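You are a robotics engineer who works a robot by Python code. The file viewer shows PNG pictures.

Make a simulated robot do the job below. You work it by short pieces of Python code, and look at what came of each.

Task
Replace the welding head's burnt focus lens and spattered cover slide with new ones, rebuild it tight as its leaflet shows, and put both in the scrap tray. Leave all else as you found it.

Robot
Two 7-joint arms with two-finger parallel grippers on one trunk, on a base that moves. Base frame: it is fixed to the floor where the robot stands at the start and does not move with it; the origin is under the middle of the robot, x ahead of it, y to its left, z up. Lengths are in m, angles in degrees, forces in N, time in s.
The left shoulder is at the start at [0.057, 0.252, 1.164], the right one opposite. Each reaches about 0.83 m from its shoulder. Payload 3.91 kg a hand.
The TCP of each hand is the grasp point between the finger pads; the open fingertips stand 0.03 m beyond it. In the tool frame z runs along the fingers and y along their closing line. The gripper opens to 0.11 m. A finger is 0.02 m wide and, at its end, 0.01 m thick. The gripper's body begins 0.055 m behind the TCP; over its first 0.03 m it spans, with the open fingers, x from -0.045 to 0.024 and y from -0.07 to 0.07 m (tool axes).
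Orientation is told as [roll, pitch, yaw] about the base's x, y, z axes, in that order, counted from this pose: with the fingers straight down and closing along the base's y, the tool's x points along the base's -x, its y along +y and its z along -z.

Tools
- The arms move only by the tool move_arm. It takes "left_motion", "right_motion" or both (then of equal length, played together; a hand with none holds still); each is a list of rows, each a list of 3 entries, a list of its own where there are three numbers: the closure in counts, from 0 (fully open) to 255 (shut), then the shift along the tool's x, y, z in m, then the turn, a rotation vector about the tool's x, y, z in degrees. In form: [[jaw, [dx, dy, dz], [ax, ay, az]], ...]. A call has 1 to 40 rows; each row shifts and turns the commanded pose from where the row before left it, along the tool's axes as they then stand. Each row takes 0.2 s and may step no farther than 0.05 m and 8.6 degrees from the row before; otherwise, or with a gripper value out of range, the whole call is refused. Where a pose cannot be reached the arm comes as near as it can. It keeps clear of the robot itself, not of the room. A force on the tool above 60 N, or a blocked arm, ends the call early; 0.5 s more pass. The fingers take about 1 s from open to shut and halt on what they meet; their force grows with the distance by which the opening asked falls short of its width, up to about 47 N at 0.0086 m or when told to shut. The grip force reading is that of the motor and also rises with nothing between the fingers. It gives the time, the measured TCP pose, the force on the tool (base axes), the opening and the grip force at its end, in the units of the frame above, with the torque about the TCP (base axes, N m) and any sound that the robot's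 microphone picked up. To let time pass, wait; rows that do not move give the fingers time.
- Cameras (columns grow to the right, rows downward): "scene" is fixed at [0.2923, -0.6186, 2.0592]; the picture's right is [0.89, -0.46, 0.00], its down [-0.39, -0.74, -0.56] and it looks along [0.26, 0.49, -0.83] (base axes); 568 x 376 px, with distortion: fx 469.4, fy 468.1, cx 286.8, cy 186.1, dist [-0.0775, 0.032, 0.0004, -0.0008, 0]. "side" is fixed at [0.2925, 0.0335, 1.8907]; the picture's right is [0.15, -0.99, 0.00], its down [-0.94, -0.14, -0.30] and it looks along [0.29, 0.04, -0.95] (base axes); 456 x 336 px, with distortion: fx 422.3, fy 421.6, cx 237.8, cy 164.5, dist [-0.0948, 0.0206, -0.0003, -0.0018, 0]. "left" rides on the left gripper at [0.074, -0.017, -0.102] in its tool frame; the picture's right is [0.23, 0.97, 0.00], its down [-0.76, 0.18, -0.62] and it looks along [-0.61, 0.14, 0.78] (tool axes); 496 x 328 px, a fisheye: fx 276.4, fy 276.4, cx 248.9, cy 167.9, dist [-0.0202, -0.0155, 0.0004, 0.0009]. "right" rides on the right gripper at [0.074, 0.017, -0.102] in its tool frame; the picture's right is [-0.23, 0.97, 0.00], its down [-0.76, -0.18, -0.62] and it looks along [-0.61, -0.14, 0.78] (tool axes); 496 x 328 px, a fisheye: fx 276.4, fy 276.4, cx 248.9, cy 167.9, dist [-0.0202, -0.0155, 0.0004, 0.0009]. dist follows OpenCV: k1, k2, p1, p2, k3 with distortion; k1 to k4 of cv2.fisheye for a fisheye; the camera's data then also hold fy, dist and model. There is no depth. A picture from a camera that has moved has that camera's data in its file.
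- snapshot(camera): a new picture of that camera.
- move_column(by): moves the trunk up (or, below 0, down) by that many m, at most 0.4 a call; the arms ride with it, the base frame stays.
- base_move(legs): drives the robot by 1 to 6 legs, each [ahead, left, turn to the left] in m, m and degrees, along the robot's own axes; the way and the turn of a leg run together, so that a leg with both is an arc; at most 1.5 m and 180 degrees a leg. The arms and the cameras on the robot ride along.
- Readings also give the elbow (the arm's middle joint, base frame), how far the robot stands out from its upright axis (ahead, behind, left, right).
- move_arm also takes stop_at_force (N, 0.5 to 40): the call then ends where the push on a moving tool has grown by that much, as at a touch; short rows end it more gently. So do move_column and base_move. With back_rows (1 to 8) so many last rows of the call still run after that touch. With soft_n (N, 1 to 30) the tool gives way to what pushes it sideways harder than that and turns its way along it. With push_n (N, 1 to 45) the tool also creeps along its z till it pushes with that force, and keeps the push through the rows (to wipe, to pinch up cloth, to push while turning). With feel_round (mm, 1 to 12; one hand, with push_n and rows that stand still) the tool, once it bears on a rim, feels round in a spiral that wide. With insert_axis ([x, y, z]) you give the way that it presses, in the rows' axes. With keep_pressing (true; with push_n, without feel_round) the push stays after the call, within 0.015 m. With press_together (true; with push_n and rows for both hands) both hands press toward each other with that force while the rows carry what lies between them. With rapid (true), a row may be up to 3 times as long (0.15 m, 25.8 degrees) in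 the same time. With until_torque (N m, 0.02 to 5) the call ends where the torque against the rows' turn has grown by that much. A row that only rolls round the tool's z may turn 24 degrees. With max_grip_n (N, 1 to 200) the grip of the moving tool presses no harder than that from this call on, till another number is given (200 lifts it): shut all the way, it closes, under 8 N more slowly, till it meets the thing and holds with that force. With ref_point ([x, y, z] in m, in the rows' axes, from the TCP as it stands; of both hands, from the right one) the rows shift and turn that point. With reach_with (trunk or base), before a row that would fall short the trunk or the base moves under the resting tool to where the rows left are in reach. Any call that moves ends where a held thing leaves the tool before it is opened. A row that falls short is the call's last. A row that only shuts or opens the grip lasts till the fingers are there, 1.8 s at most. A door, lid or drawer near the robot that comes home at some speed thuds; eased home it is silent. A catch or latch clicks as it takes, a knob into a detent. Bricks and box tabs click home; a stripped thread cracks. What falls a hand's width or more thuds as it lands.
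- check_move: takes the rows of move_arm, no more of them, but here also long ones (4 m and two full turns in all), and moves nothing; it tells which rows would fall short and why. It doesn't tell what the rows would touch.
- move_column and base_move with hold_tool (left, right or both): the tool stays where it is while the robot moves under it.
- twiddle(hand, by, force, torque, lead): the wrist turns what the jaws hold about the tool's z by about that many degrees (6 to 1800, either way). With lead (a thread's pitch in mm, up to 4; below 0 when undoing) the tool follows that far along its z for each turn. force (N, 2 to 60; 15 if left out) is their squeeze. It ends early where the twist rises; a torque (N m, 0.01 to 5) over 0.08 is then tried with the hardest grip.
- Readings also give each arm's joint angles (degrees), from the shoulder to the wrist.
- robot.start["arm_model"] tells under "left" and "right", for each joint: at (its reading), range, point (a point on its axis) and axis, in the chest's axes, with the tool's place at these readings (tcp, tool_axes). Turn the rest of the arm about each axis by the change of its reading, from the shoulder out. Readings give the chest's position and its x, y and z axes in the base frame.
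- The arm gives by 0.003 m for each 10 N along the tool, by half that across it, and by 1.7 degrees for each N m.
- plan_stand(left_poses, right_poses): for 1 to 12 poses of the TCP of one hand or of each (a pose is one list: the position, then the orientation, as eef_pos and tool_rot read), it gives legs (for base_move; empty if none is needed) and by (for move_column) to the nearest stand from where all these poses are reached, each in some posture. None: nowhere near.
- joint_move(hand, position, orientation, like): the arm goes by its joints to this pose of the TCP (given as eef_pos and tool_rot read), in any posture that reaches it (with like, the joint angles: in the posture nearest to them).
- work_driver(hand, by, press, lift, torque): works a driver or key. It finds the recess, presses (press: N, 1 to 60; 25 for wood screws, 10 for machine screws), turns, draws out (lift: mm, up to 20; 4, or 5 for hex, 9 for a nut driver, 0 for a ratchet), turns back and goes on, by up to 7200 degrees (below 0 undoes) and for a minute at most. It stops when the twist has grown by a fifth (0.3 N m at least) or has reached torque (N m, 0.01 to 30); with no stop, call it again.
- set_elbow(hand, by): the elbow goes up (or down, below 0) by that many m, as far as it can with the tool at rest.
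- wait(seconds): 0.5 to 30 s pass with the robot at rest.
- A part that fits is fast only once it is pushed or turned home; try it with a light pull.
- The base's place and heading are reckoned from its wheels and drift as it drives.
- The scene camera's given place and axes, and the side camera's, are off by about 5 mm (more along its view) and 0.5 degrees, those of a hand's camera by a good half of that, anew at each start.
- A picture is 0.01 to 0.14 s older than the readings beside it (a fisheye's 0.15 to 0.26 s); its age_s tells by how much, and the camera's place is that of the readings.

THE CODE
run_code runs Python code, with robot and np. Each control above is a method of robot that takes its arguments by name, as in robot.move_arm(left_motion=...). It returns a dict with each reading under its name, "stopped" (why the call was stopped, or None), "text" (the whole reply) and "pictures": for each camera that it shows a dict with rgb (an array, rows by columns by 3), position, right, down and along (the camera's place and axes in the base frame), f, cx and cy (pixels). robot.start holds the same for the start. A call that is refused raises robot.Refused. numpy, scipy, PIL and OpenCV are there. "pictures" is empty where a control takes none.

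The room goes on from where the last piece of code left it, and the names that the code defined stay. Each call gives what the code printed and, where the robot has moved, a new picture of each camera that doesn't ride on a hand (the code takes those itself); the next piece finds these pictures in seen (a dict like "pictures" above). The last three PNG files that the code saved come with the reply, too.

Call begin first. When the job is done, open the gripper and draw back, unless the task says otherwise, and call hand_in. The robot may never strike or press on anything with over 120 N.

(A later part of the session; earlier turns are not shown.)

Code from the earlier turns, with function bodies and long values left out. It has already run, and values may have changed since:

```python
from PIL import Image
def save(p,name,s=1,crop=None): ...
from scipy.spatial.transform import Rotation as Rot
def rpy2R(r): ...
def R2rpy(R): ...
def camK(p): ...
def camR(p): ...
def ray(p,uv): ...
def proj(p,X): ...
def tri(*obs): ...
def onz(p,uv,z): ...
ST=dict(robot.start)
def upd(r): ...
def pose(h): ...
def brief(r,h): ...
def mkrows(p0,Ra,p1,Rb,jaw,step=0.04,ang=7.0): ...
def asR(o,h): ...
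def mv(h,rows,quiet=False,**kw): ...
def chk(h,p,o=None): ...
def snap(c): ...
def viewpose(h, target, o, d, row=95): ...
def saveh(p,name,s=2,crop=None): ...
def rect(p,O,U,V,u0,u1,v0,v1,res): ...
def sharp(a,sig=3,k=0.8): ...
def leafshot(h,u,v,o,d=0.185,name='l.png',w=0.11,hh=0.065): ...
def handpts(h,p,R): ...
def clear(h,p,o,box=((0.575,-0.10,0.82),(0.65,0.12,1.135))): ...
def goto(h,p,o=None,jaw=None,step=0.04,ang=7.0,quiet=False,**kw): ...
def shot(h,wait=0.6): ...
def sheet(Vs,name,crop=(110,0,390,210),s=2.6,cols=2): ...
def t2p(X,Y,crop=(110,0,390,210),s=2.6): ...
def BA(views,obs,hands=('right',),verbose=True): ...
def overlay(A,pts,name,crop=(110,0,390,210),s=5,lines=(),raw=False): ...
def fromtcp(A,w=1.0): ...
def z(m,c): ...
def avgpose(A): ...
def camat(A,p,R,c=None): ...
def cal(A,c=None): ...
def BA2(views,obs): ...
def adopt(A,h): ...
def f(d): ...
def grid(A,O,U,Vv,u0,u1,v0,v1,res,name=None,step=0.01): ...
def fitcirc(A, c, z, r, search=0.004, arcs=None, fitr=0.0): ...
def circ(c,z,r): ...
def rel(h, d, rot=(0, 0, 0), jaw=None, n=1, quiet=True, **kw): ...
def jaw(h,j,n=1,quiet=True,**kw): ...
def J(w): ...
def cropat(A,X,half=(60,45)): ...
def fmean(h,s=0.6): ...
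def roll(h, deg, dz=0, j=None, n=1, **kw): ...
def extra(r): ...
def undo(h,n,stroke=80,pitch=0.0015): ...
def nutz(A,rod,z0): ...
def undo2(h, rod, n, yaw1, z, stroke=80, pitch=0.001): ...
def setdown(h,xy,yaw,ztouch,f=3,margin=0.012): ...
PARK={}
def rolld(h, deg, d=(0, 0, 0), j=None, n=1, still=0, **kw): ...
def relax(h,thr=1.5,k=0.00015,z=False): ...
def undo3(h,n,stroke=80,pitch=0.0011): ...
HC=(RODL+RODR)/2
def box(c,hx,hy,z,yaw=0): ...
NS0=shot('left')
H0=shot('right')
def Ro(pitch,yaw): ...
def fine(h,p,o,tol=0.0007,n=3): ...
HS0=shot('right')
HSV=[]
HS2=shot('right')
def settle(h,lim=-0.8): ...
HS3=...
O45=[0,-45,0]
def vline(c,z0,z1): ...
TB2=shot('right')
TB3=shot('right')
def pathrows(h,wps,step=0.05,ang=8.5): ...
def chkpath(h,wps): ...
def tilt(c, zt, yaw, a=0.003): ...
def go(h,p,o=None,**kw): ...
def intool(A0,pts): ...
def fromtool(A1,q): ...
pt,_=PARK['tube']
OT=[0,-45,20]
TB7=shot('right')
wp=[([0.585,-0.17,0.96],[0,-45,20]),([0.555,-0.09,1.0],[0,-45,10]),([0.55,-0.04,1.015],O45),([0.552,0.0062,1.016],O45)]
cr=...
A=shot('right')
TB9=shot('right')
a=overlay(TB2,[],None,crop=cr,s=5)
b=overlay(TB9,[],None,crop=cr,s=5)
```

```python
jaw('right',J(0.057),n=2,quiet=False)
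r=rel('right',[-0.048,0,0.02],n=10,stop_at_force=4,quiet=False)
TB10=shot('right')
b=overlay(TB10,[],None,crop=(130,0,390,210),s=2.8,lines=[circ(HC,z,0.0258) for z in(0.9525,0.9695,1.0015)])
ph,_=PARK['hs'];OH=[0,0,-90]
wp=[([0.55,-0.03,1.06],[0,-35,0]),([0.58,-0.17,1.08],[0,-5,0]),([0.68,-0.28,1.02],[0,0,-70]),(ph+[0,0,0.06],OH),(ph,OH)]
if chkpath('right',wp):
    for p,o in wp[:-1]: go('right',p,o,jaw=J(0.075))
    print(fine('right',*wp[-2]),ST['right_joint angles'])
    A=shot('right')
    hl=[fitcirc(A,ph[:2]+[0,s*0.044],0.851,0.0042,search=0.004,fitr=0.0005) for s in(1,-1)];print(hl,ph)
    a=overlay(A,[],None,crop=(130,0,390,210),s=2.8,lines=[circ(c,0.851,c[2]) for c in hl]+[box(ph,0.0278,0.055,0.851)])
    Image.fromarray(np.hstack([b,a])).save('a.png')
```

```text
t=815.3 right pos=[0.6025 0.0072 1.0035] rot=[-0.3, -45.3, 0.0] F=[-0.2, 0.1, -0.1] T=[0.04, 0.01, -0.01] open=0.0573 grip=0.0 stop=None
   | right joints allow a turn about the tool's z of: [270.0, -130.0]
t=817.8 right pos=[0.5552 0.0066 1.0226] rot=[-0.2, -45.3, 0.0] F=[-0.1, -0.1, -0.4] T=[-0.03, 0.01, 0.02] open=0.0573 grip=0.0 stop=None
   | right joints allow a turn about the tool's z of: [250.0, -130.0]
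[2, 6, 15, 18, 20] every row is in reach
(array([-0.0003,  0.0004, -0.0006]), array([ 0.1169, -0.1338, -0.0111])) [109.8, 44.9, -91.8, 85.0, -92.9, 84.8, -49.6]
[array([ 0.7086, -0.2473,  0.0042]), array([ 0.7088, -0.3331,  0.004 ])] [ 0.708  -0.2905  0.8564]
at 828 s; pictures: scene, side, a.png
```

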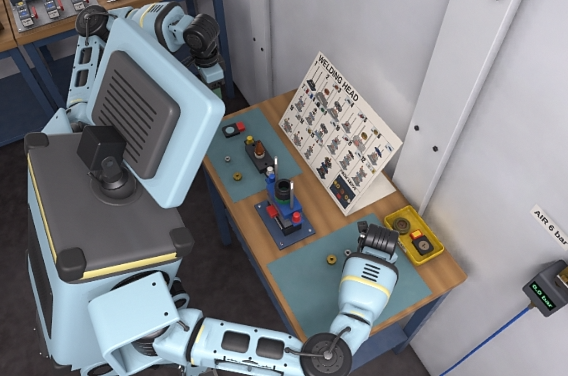

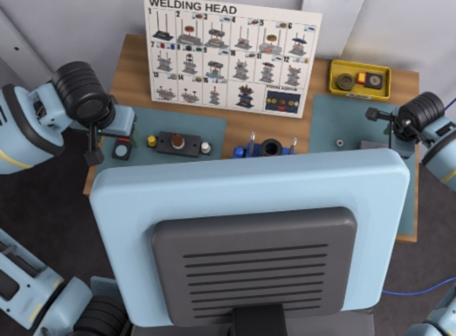

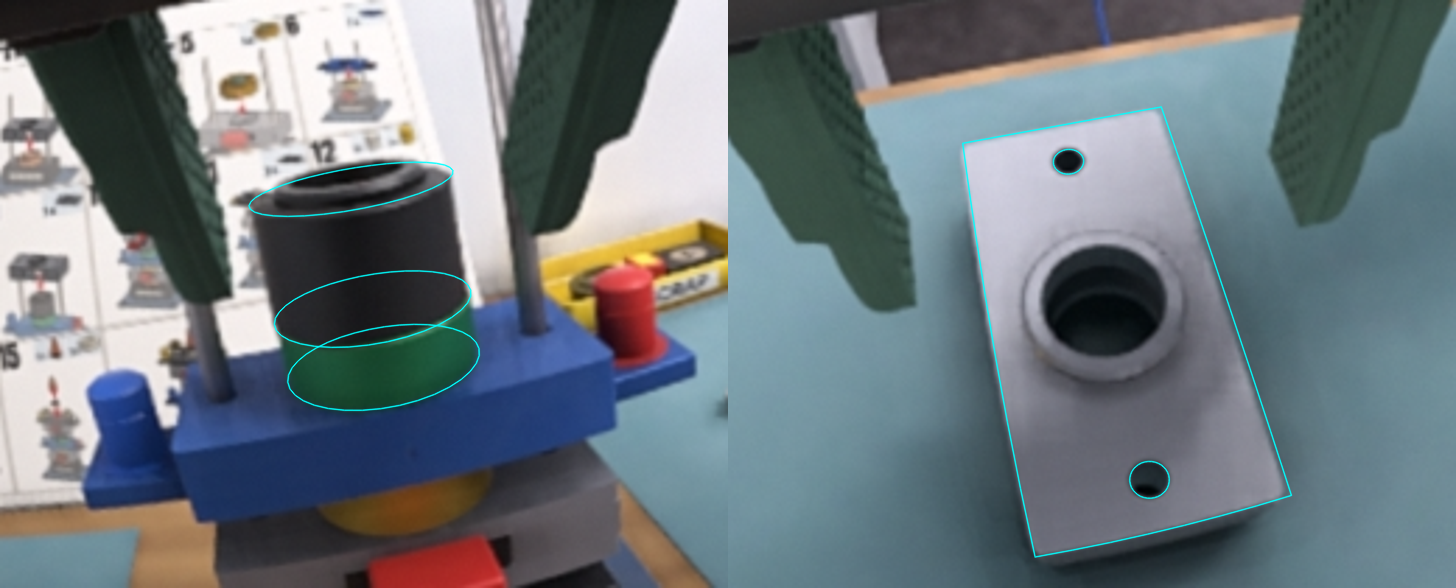

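```python
go('right',ph+[0.0005,0,0.012],OH,step=0.012);print(fine('right',ph+[0.0005,0,0.012],OH))
r=rel('right',[0,0,-0.012],n=6,stop_at_force=3,quiet=False)
jaw('right',255,max_grip_n=200,quiet=False)
HS5=shot('right');print(cal(HS5)['tcp'],R2rpy(cal(HS5)['R']),fmean('right'))
rel('right',[0,0,0.04],n=6)
HS6=shot('right')
def toolview(A):
    B=dict(A);B['fix']=(np.zeros(3),rpy2R([0,0,0]));return B
# in this frame the tool points down with yaw 0: x = -tool x, y = tool y, z = -tool z
for A in(HS2,HS3,HS5,HS6):
    B=toolview(A);print(fitcirc(B,(-0.043,0),-0.0055,0.004,search=0.003,fitr=0.0005),fitcirc(B,(0,0),-0.0015,0.0145,search=0.003,fitr=0.0005))
sheet([HS2,HS6],'a.png')
```

```text
(array([-0.0013, -0.0003, -0.001 ]), array([-0.3237,  0.0013, -0.0396]))
t=834.2 right pos=[ 0.708  -0.2893  0.8556] rot=[0.1, -0.5, -90.1] F=[0.7, 0.5, -0.5] T=[0.0, 0.01, -0.01] open=0.0752 grip=0.0 stop=None
   | right joints allow a turn about the tool's z of: [220.0, -120.0]
t=835.3 right pos=[ 0.7079 -0.2893  0.8555] rot=[0.1, -0.5, -90.1] F=[-0.4, -0.2, 0.5] T=[-0.02, -0.04, -0.02] open=0.0559 grip=46.5 stop=None
   | right joints allow a turn about the tool's z of: [220.0, -120.0]
[ 0.7081 -0.2896  0.856 ] [  0.1049  -0.4439 -90.0655] (array([-0.2,  0.4,  0. ]), array([-0.12,  0.06, -0.02]))
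[-0.0438  0.0001  0.0042] [-0.0019  0.0003  0.0142]
[-0.0439  0.0002  0.0043] [-0.0018  0.0003  0.0142]
[-0.0432  0.0002  0.0043] [-0.0009  0.0003  0.0142]
[-0.0432  0.0002  0.0043] [-0.0009  0.0003  0.0142]
at 839 s; pictures: scene, side, a.png
```

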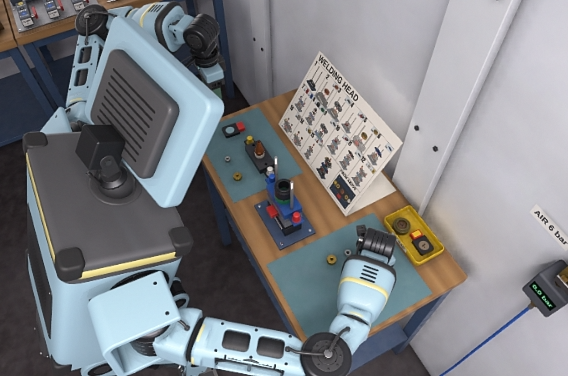

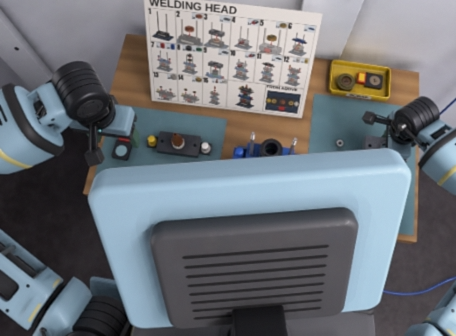

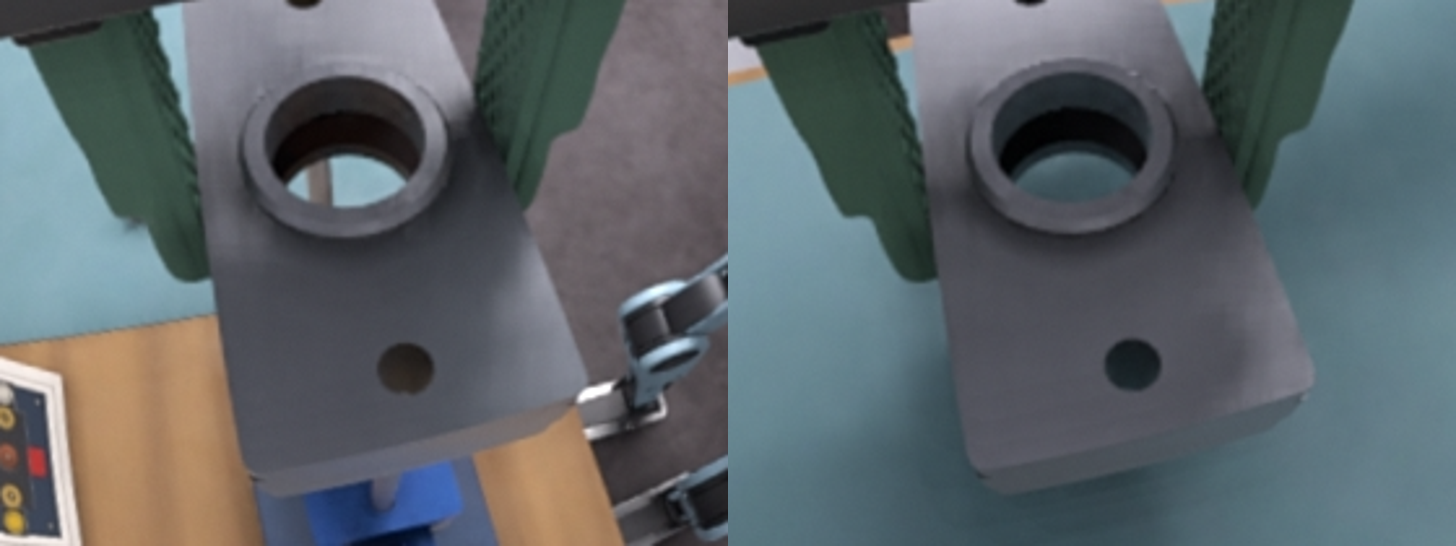

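```python
go('right',[0.705,-0.28,1.15],OH,step=0.03)
go('right',[0.6197,0.0064,1.15],OH,step=0.03)
go('right',[0.6197,0.0064,1.121],OH,step=0.008)
def fine(h,p,o,tol=0.0005,n=5,g=0.8):
    for i in range(n+1):
        A=shot(h,0.5);pp,R=avgpose(A);e=np.array(p)-pp;rv=np.degrees(Rot.from_matrix(asR(o,h)@R.T).as_rotvec())
        if (np.abs(e[:2]).max()<tol and abs(e[2])<2*tol and np.abs(rv).max()<0.3) or i==n:break
        rel(h,e*g,rv*g)
    return e,rv
print(fine('right',[0.6197,0.0064,1.119],[0,-0.2,-90]))
HS7=shot('right');print(cal(HS7)['tcp'])
r=rel('right',[0,0,-0.014],n=14,stop_at_force=5,quiet=False)
HS8=shot('right');print(cal(HS8)['tcp'],R2rpy(cal(HS8)['R']),fmean('right'))
sheet([HS2,HS7,HSV[-1],HS8],'a.png')
```

```text
(array([-0.    ,  0.0003, -0.0006]), array([0.0504, 0.2339, 0.1459]))
[0.6197 0.0062 1.1196]
t=854.8 right pos=[0.6203 0.0065 1.1064] rot=[0.0, -0.1, -90.2] F=[0.6, -0.9, -2.4] T=[0.01, 0.0, -0.02] open=0.0559 grip=46.5 stop=None
   | right joints allow a turn about the tool's z of: [210.0, -160.0]
[0.6195 0.0066 1.1065] [ -0.0845  -0.0905 -90.1374] (array([ 1.1,  0.1, -3.2]), array([-0.01, -0.02,  0.05]))
at 856 s; pictures: scene, side, a.png
```

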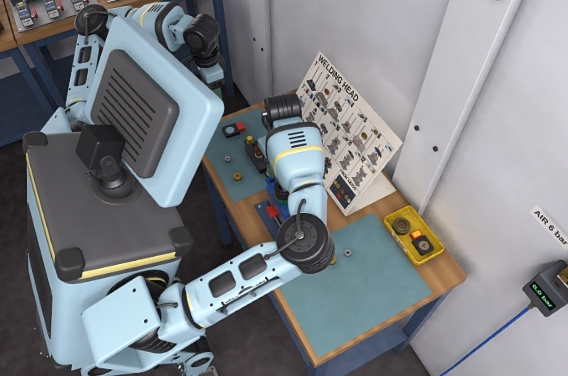

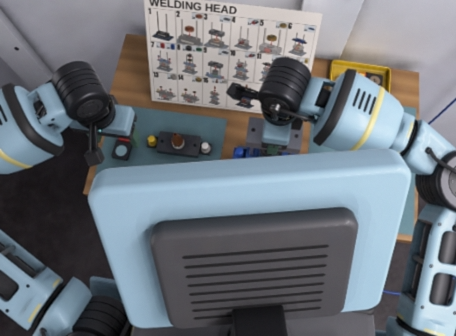

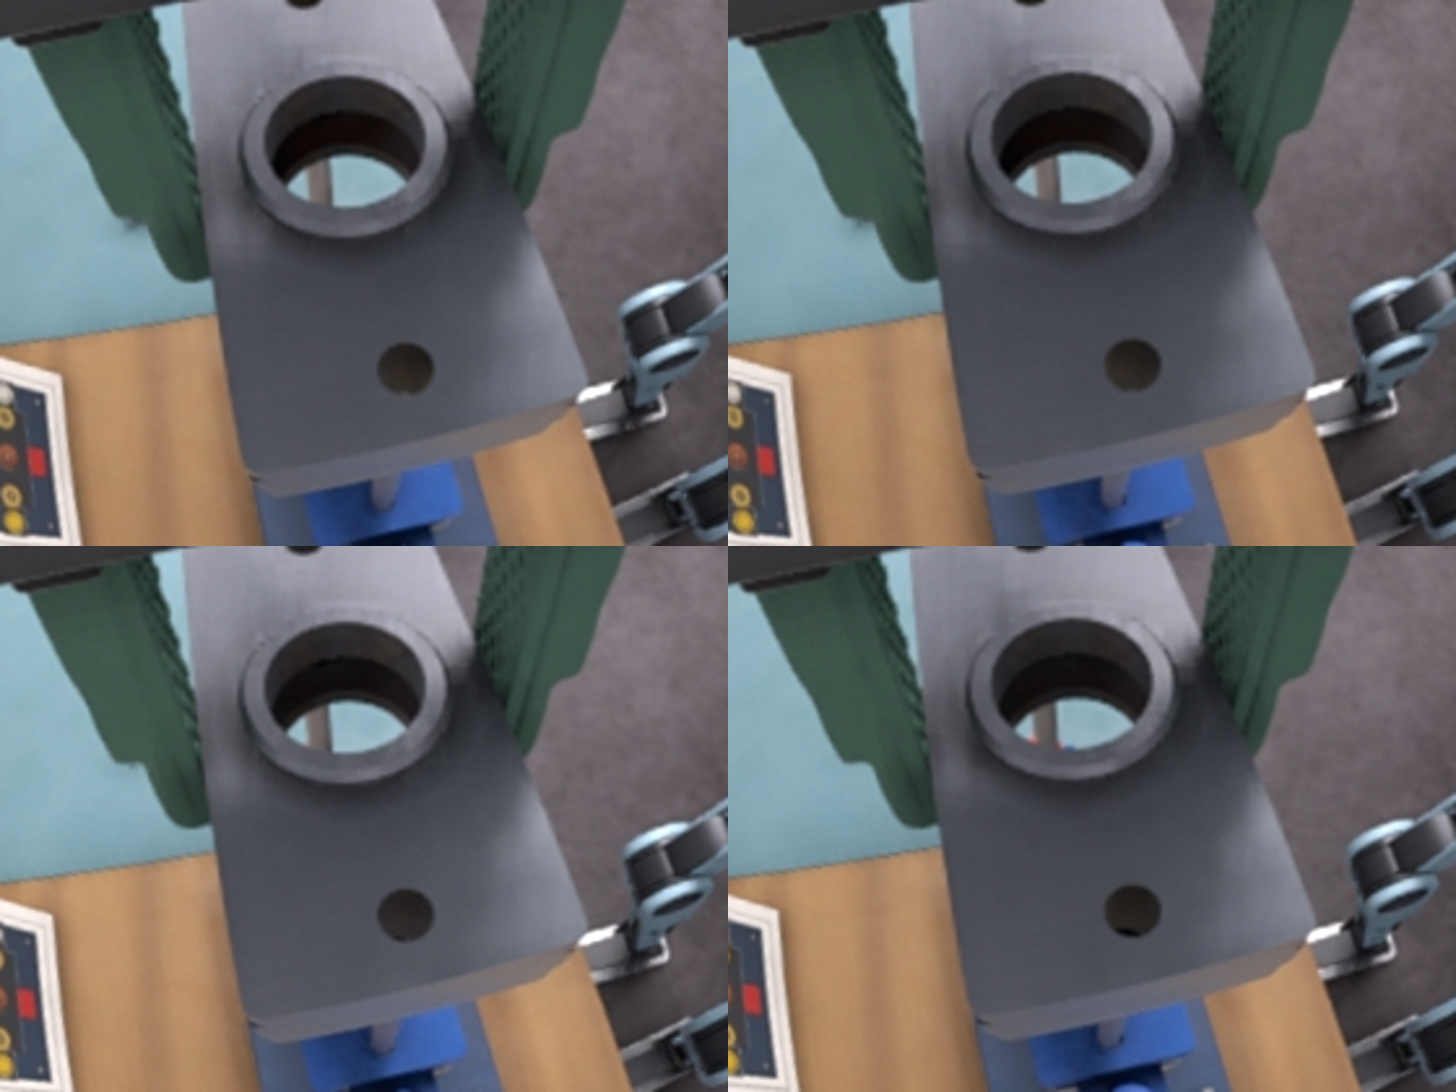

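```python
for dz in(0.02,0.02,0.02,0.015):
    r=rel('right',[0,0,-dz],n=int(dz/0.0015),stop_at_force=8);F,T,d=relax('right');print(ST['right_eef_pos'],ST['right_tool_rot'],F,T,bool(r['stopped']))
    if r['stopped']:break
HS9=shot('right');print(cal(HS9)['tcp'])
sheet([HS0,HS9],'a.png')
```

```text
[0.6192, 0.0065, 1.086] [-0.1, -0.1, -90.1] [ 3.6  0.1 -2.8] [ 0.01 -0.15  0.09] False
[0.6214, 0.0065, 1.0668] [-0.1, -0.1, -90.2] [ 0.7 -0.5 -3.6] [-0.01 -0.04  0.02] False
[0.6199, 0.007, 1.0487] [-0.1, -0.1, -90.2] [ 0.6 -0.4 -2.7] [-0.02 -0.01 -0.01] False
[0.6201, 0.0074, 1.0362] [0.1, -0.2, -90.1] [-0.7 -0.4  4.8] [-0.12 -0.09  0.02] False
[0.62   0.0068 1.0365]
at 870 s; pictures: scene, side, a.png
```

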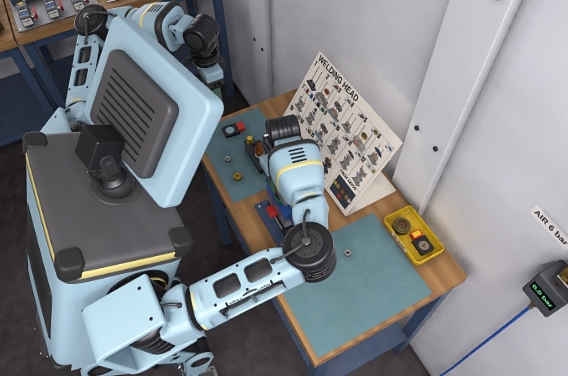

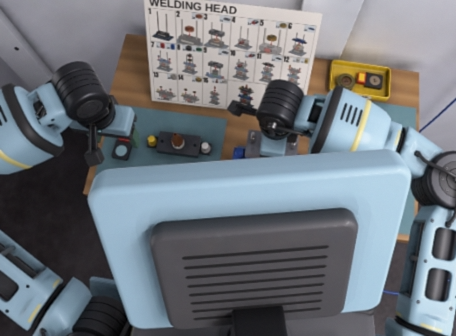

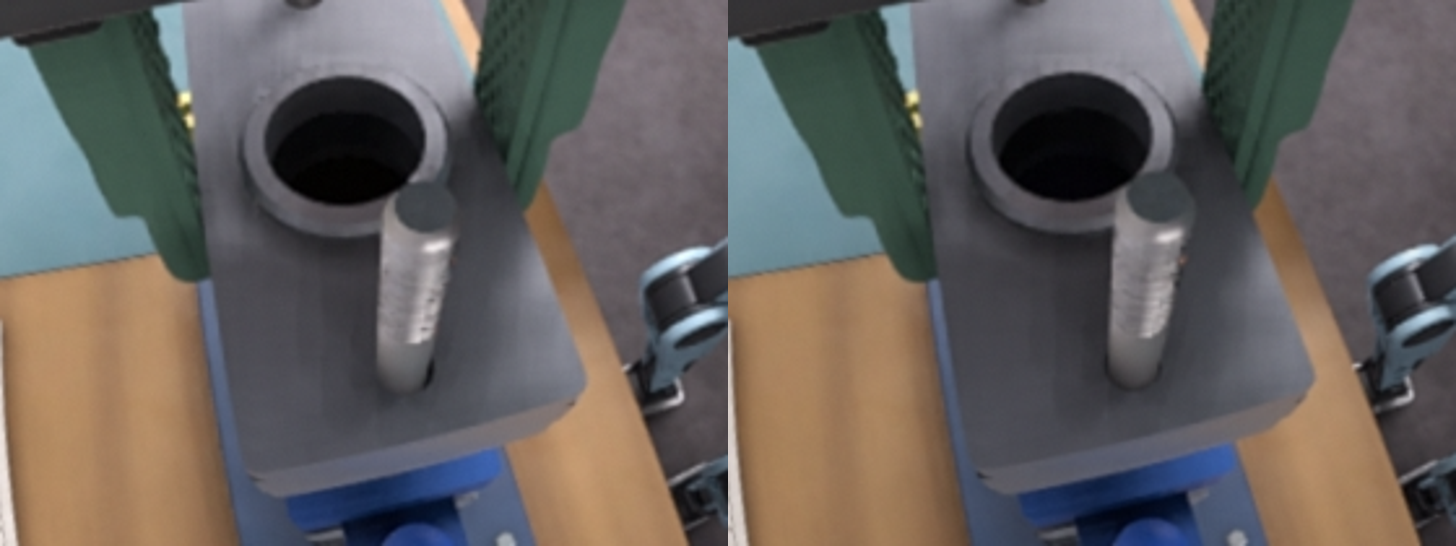

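```python
rel('right',[0,0,0.001]);jaw('right',J(0.075),n=2)
rel('right',[0,0,0.10],n=8)
go('right',[0.60,-0.15,1.16],[0,0,-60]);go('right',[0.57,-0.28,1.12],[0,0,0])
wp=[([0.62,0.37,1.05],[0,0,-90]),([0.654,0.395,0.98],[0,0,-150]),([0.654,0.395,0.92],[0,0,-183]),([0.654,0.395,0.855],[0,0,-183])]
if chkpath('left',wp):
    for p,o in wp[:-1]: go('left',p,o,jaw=J(0.05))
    print(fine('left',[0.654,0.395,0.895],[0,0,-183],tol=0.001))
    NS1=shot('left');print(cal(NS1)['tcp'],ST['left_elbow'])
    a=grid(NS1,[0,0,0.8405],[0,-1,0],[1,0,0],-0.44,-0.35,0.58,0.69,0.00013)
    b=grid(NS0,[0,0,0.8405],[0,-1,0],[1,0,0],-0.44,-0.35,0.58,0.69,0.00013)
    Image.fromarray(np.hstack([a,b])).save('a.png')
```

```text
[11, 19, 23, 25] every row is in reach
(array([-0.0004, -0.0001, -0.0004]), array([ 0.0404,  0.1013, -0.1076]))
[0.6544 0.3952 0.8954] [0.3927, 0.525, 1.1736]
at 891 s; pictures: scene, side, a.png
```

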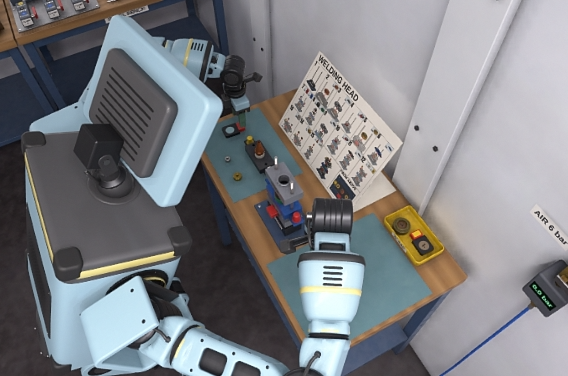

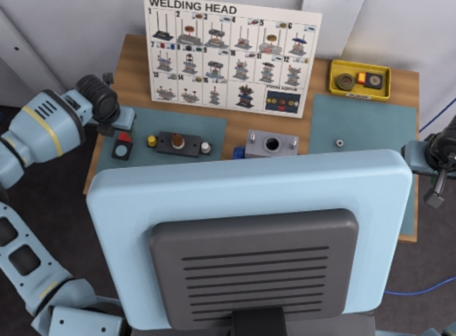

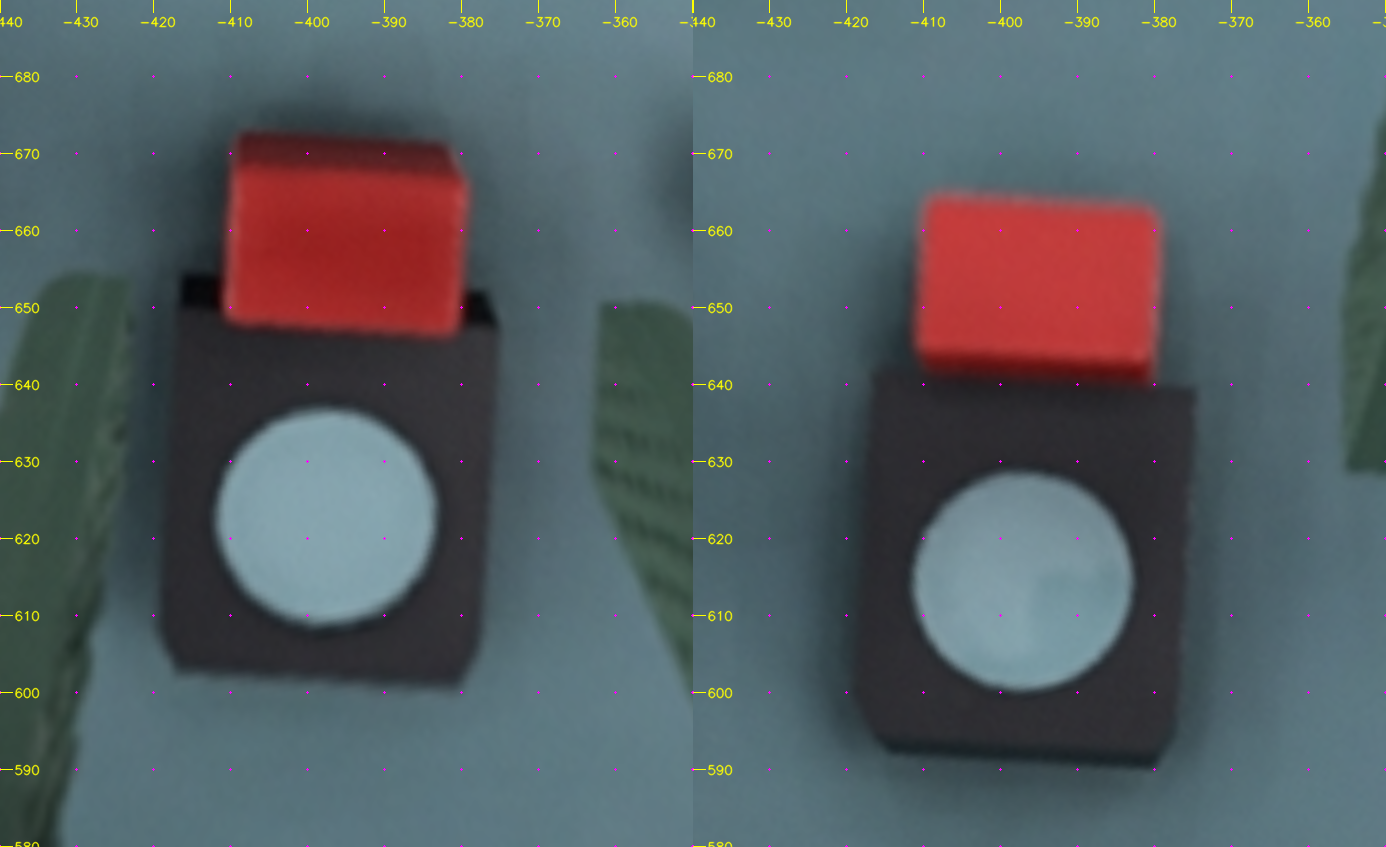

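```python
OS=[0,0,-183]
go('left',[0.6585,0.3949,0.866],OS,jaw=J(0.044),step=0.01);print(fine('left',[0.6585,0.3949,0.862],OS))
r=rel('left',[0,0,-0.014],n=14,stop_at_force=2.5,quiet=False)
A=shot('left');zm=cal(A)['tcp'][2];print('touch',cal(A)['tcp'])
rel('left',[0,0,0.0012])
jaw('left',255,max_grip_n=200,quiet=False)
NS2=shot('left');print(cal(NS2)['tcp'],R2rpy(cal(NS2)['R']),fmean('left'))
rel('left',[0,0,0.05],n=6)
NS3=shot('left');print(ST['left_opening'],fmean('left'))
sheet([NS2,NS3],'a.png')
```

```text
(array([-0.0008, -0.0003, -0.0007]), array([ 0.2683, -0.5722, -0.1519]))
t=900.8 left pos=[0.66   0.3932 0.8523] rot=[0.2, -0.6, 177.2] F=[0.3, -0.4, 0.1] T=[0.03, -0.03, 0.0] open=0.0436 grip=0.2 stop=stopped in row 14 (left hand): the force on the tool changed by as much as was asked; the commanded pose now lies on the row's line, as far along as the tool got
   | left joints allow a turn about the tool's z of: [20.0, -320.0]
   | stopped in row 14 (left hand): the force on the tool changed by as much as was asked; the commanded pose now lies on the row's line, as far along as the tool got
touch [0.659  0.3937 0.8525]
t=902.5 left pos=[0.6585 0.395  0.8533] rot=[0.3, -0.6, 177.2] F=[0.1, 0.6, 0.1] T=[0.0, 0.03, 0.01] open=0.0309 grip=47.4 stop=None
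   | left joints allow a turn about the tool's z of: [20.0, -320.0]
[0.6582 0.3952 0.8533] [  0.2253  -0.5304 177.2054] (array([0.6, 0.6, 0.6]), array([ 0.05,  0.01, -0.02]))
0.0309 (array([ 1.1, -0.7, -0.1]), array([0.01, 0.  , 0.01]))
at 906 s; pictures: scene, side, a.png
```

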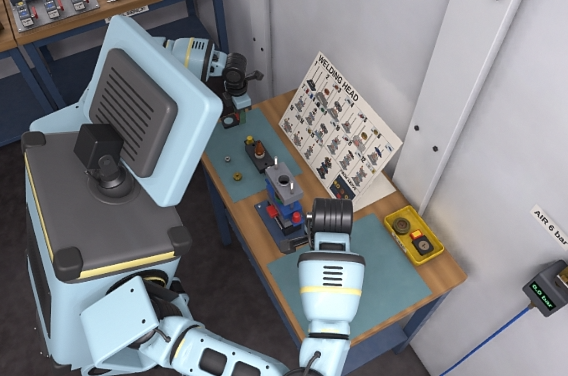

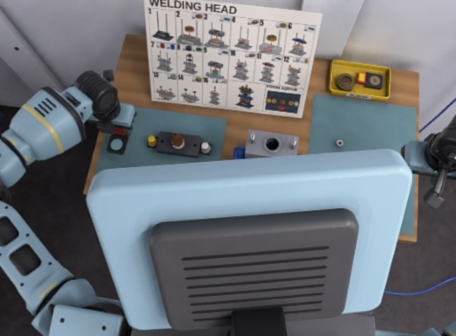

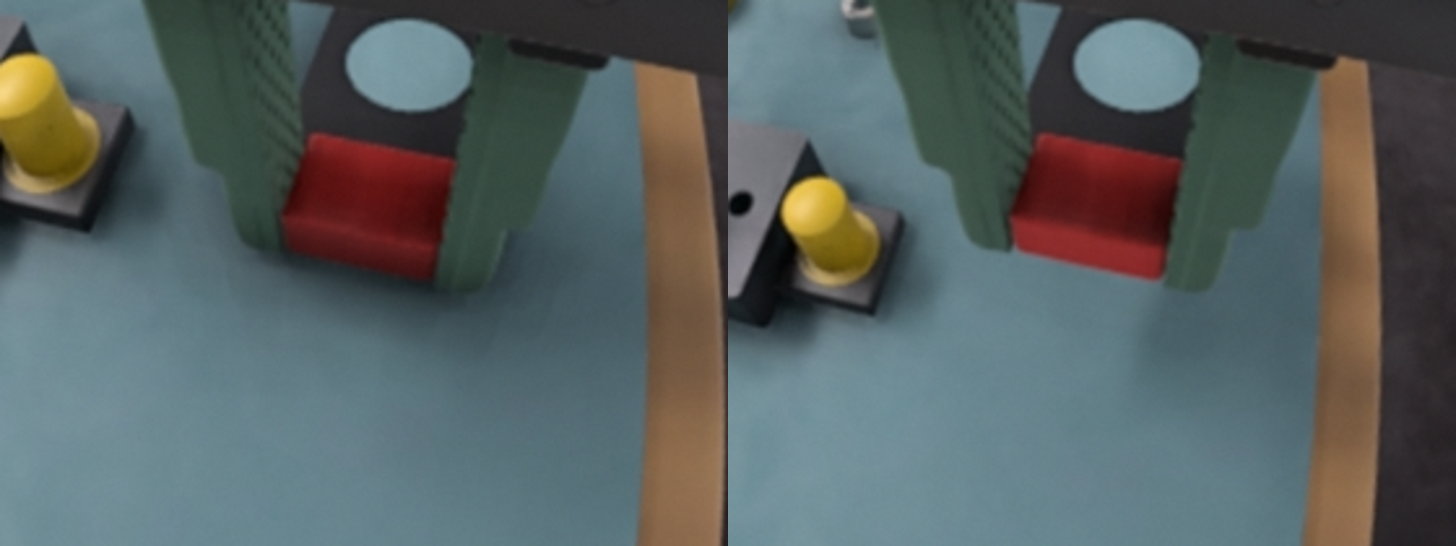

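```python
OI=[0.2,-0.5,0.2]
wp=[([0.63,0.38,1.0],[0,0,-170]),([0.56,0.33,1.06],[0,0,-90]),([0.51,0.22,1.08],[0,0,0]),([0.505,0.0065,1.07],OI),([0.51,0.0065,1.043],OI)]
if chkpath('left',wp+[([0.58,0.0065,1.043],OI)]):
    for p,o in wp: go('left',p,o,step=0.03)
    print(fine('left',[0.52,0.0064,1.0425],OI),ST['left_joint angles'],ST['left_elbow'])
    NS4=shot('left');print(cal(NS4)['tcp'],R2rpy(cal(NS4)['R']))
    def slot(x=0.5922): return np.array([[x,0.0062+a,z] for a,z in[(-.0225,1.011),(.0225,1.011),(.0225,1.0225),(-.0225,1.0225),(-.0225,1.011)]])
    overlay(NS4,[],'a.png',crop=(130,60,390,230),s=5,lines=[slot(),box(HC,0.0278,0.055,1.030),box(HC,0.0278,0.055,1.002)])
```

```text
[3, 13, 24, 29, 30, 32] every row is in reach
(array([ 0.0001,  0.0007, -0.0008]), array([-0.0907,  0.0081, -0.4783])) [127.8, 15.5, -93.6, 111.2, 102.7, -85.7, 95.4] [0.5141, 0.3121, 1.2491]
[0.5199 0.0056 1.0433] [ 0.2902 -0.5099  0.6702]
at 922 s; pictures: scene, side, a.png
```

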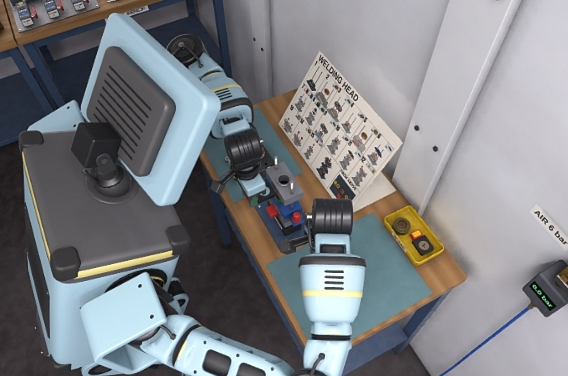

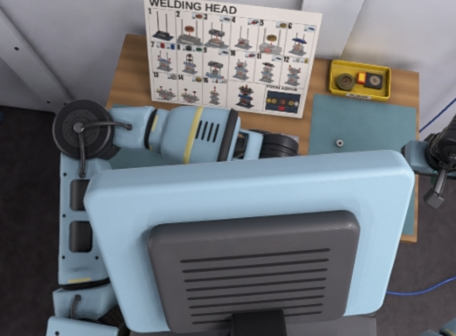

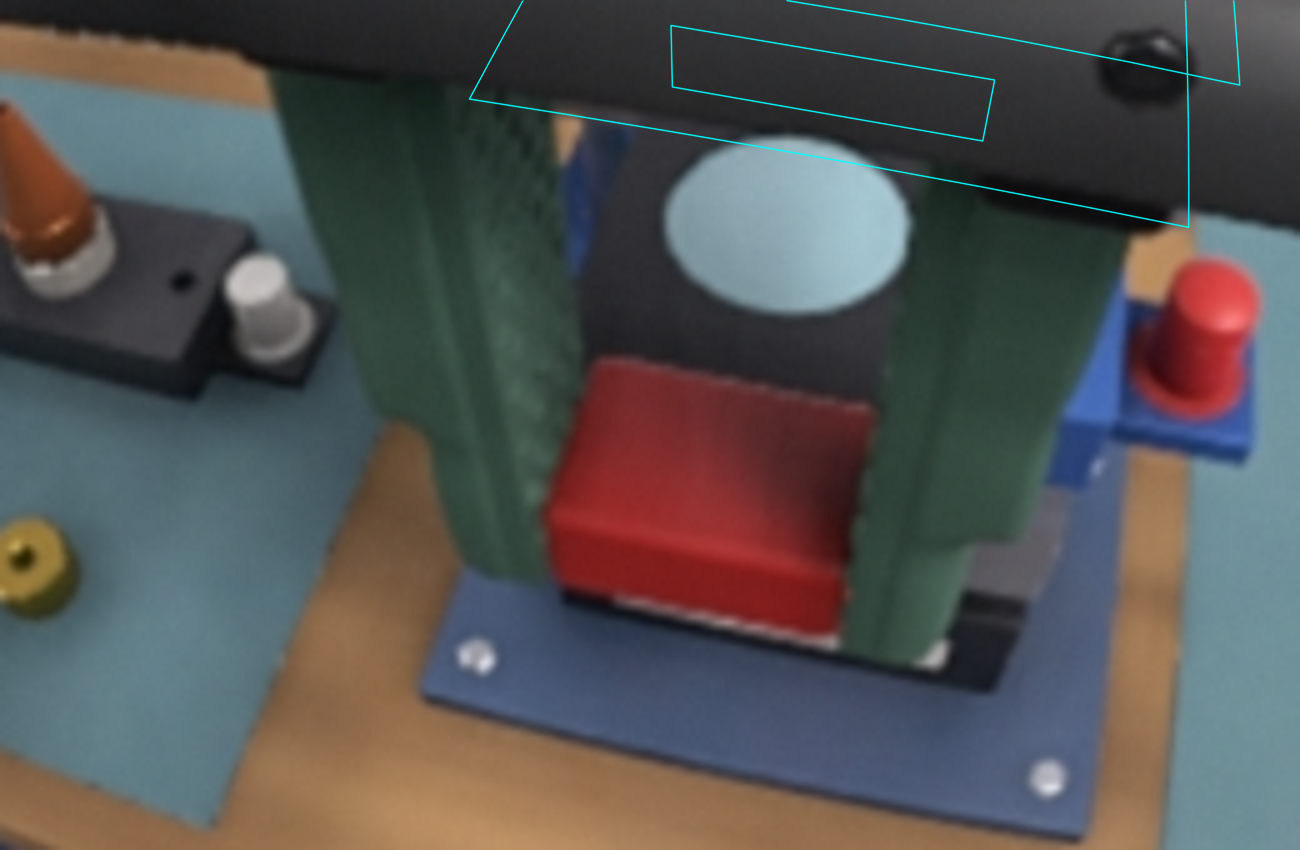

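```python
rel('left',[0.003,0.0006,-0.0006],(0,0,-0.3));A=shot('left');print(cal(A)['tcp'],R2rpy(cal(A)['R']))
r=rel('left',[0.018,0,0],n=18,stop_at_force=3,quiet=False)
A=shot('left');print(cal(A)['tcp'],R2rpy(cal(A)['R']),fmean('left'))
overlay(A,[],'a.png',crop=(130,60,390,230),s=4,lines=[slot()])
```

```text
[0.5218 0.0067 1.0417] [ 0.0539 -0.8588  0.1249]
t=927.4 left pos=[0.5409 0.0079 1.043 ] rot=[0.0, -0.9, 0.1] F=[-1.0, 0.5, -1.4] T=[0.02, 0.02, 0.0] open=0.0309 grip=47.5 stop=None
   | left joints allow a turn about the tool's z of: [260.0, -110.0]
[0.5404 0.0071 1.0427] [ 0.0481 -0.8946  0.1059] (array([-0.1, -0.4, -0.8]), array([0.  , 0.04, 0.  ]))
at 929 s; pictures: scene, side, a.png
```

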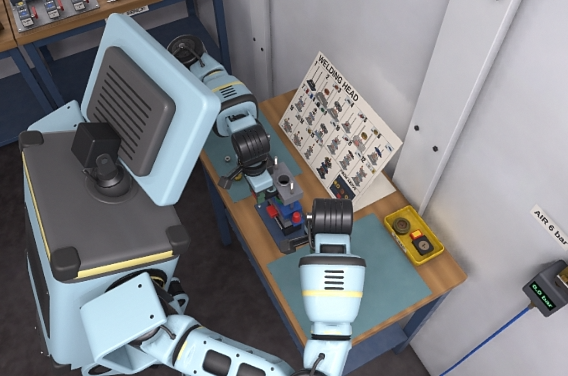

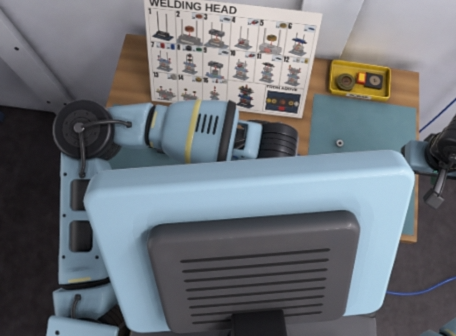

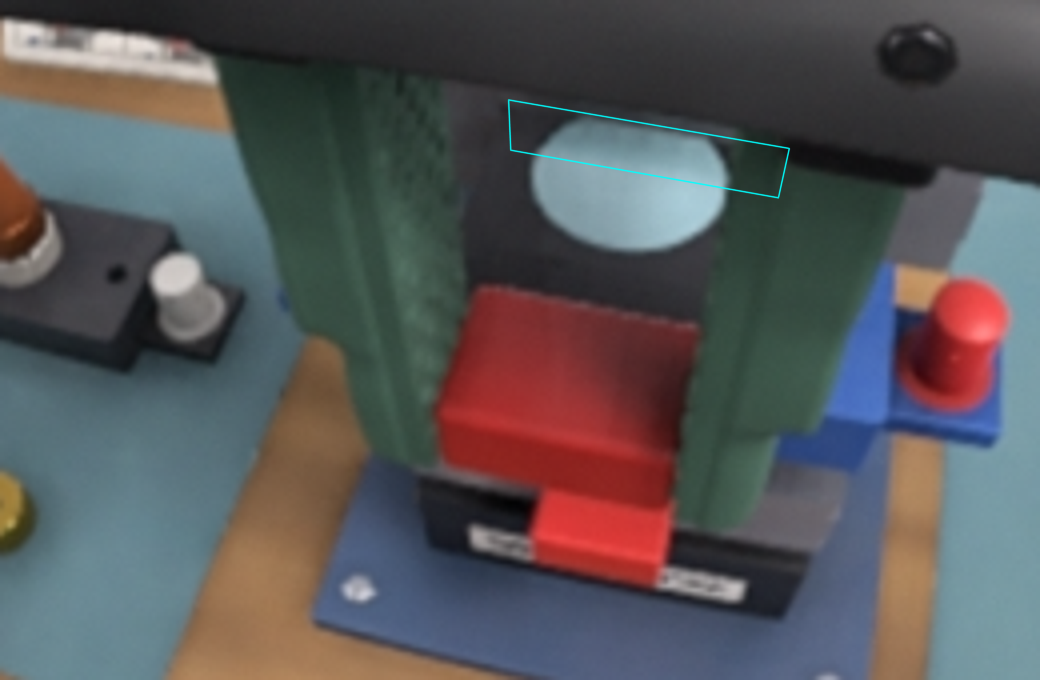

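```python
for dx in(0.016,0.016,0.012):
    r=rel('left',[dx,0,0],n=int(dx/0.001),stop_at_force=7);F,T=fmean('left');print(ST['left_eef_pos'],ST['left_tool_rot'],F,T,extra(r))
    if r['stopped']:break
    if abs(F[1])>1.5 or abs(F[2])>2: rel('left',[0,0.00015*F[1],0.0003*F[2]])
NS5=A=shot('left');print(cal(A)['tcp'],R2rpy(cal(A)['R']))
overlay(A,[],'a.png',crop=(130,60,390,230),s=4,lines=[slot()])
```

```text
[0.5559, 0.0066, 1.0418] [0.0, -0.9, 0.1] [ 0.4  0.1 -0.5] [0.05 0.04 0.  ] []
[0.571, 0.0074, 1.0421] [0.0, -0.9, 0.1] [ 1.1 -0.8 -0.8] [0.03 0.01 0.  ] []
t=939.5 left pos=[0.5801 0.0069 1.0429] rot=[0.2, -0.1, 0.2] F=[-3.1, 0.2, 0.6] T=[0.03, 0.06, 0.07] open=0.0309 grip=47.1 stop=stopped in row 12 (left hand): the force on the tool changed by as much as was asked; the commanded pose now lies on the row's line, as far along as the tool got
   | left joints allow a turn about the tool's z of: [250.0, -90.0]
   | stopped in row 12 (left hand): the force on the tool changed by as much as was asked; the commanded pose now lies on the row's line, as far along as the tool got
[0.58, 0.0067, 1.0428] [0.0, -0.3, 0.3] [-2.8  0.3 -1.2] [0.02 0.08 0.01] ["stopped in row 12 (left hand): the force on the tool changed by as much as was asked; the commanded pose now lies on the row's line, as far along as the tool got"]
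[0.5795 0.0059 1.0429] [-0.022  -0.3511  0.2852]
at 941 s; pictures: scene, side, a.png
```

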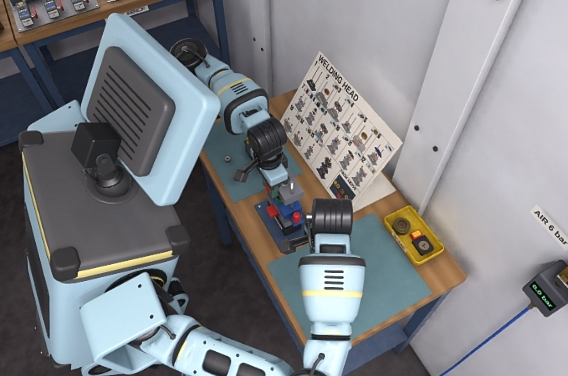

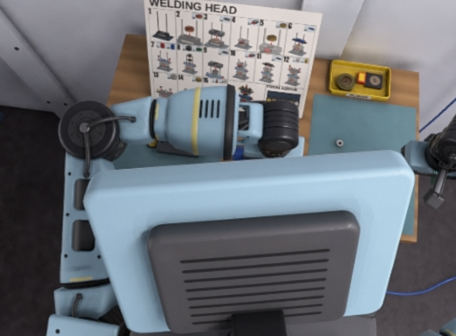

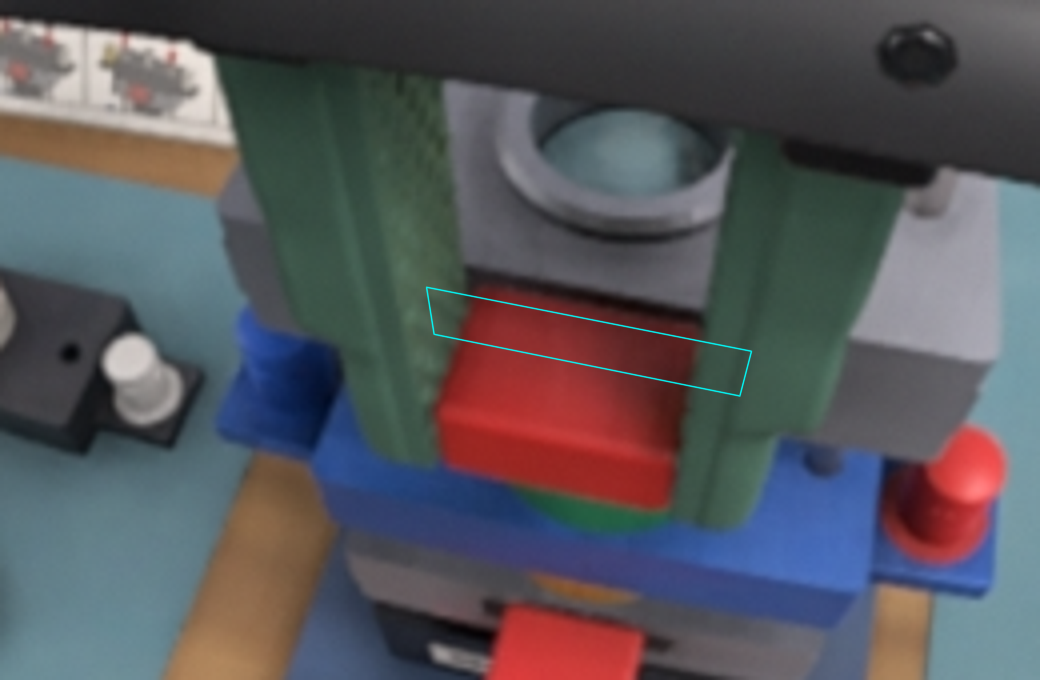

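```python
rel('left',[-0.0004,0,0]);jaw('left',J(0.048),n=2)
rel('left',[-0.002,0,0.025],n=5);jaw('left',J(0.075));go('left',[0.59,0.006,1.125],[0,0,0],step=0.02)
H1=shot('left')
a=grid(H0,[0,0,1.030],[0,-1,0],[1,0,0],-0.07,0.06,0.555,0.655,0.00018);b=grid(H1,[0,0,1.030],[0,-1,0],[1,0,0],-0.07,0.06,0.555,0.655,0.00018)
Image.fromarray(np.hstack([a,b])).save('a.png')
pp,_=PARK['top'];OP=[0,0,90.4]
wp=[([0.60,0.12,1.16],[0,0,30]),([0.655,0.247,1.1],OP),(pp+[0,0,0.10],OP)]
if chkpath('left',wp+[(pp,OP)]):
    for p,o in wp: go('left',p,o)
    print(fine('left',pp+[0,0,0.09],OP,tol=0.001))
    A=shot('left')
    hl=[fitcirc(A,pp[:2]+[0,s*0.043],0.845,0.004,search=0.004,fitr=0.0005) for s in(1,-1)];print(hl,pp)
    overlay(A,[],'b.png',crop=(130,0,390,210),s=4,lines=[circ(c,0.845,c[2]) for c in hl]+[box(pp,0.0278,0.055,0.845,0.5)])
```

```text
[4, 12, 15, 17] every row is in reach
(array([0.0009, 0.    , 0.    ]), array([ 0.2452,  0.0734, -0.2597]))
[array([0.6563, 0.29  , 0.004 ]), array([0.6575, 0.2039, 0.0041])] [0.6572 0.2468 0.8614]
at 954 s; pictures: scene, side, a.png, b.png
```

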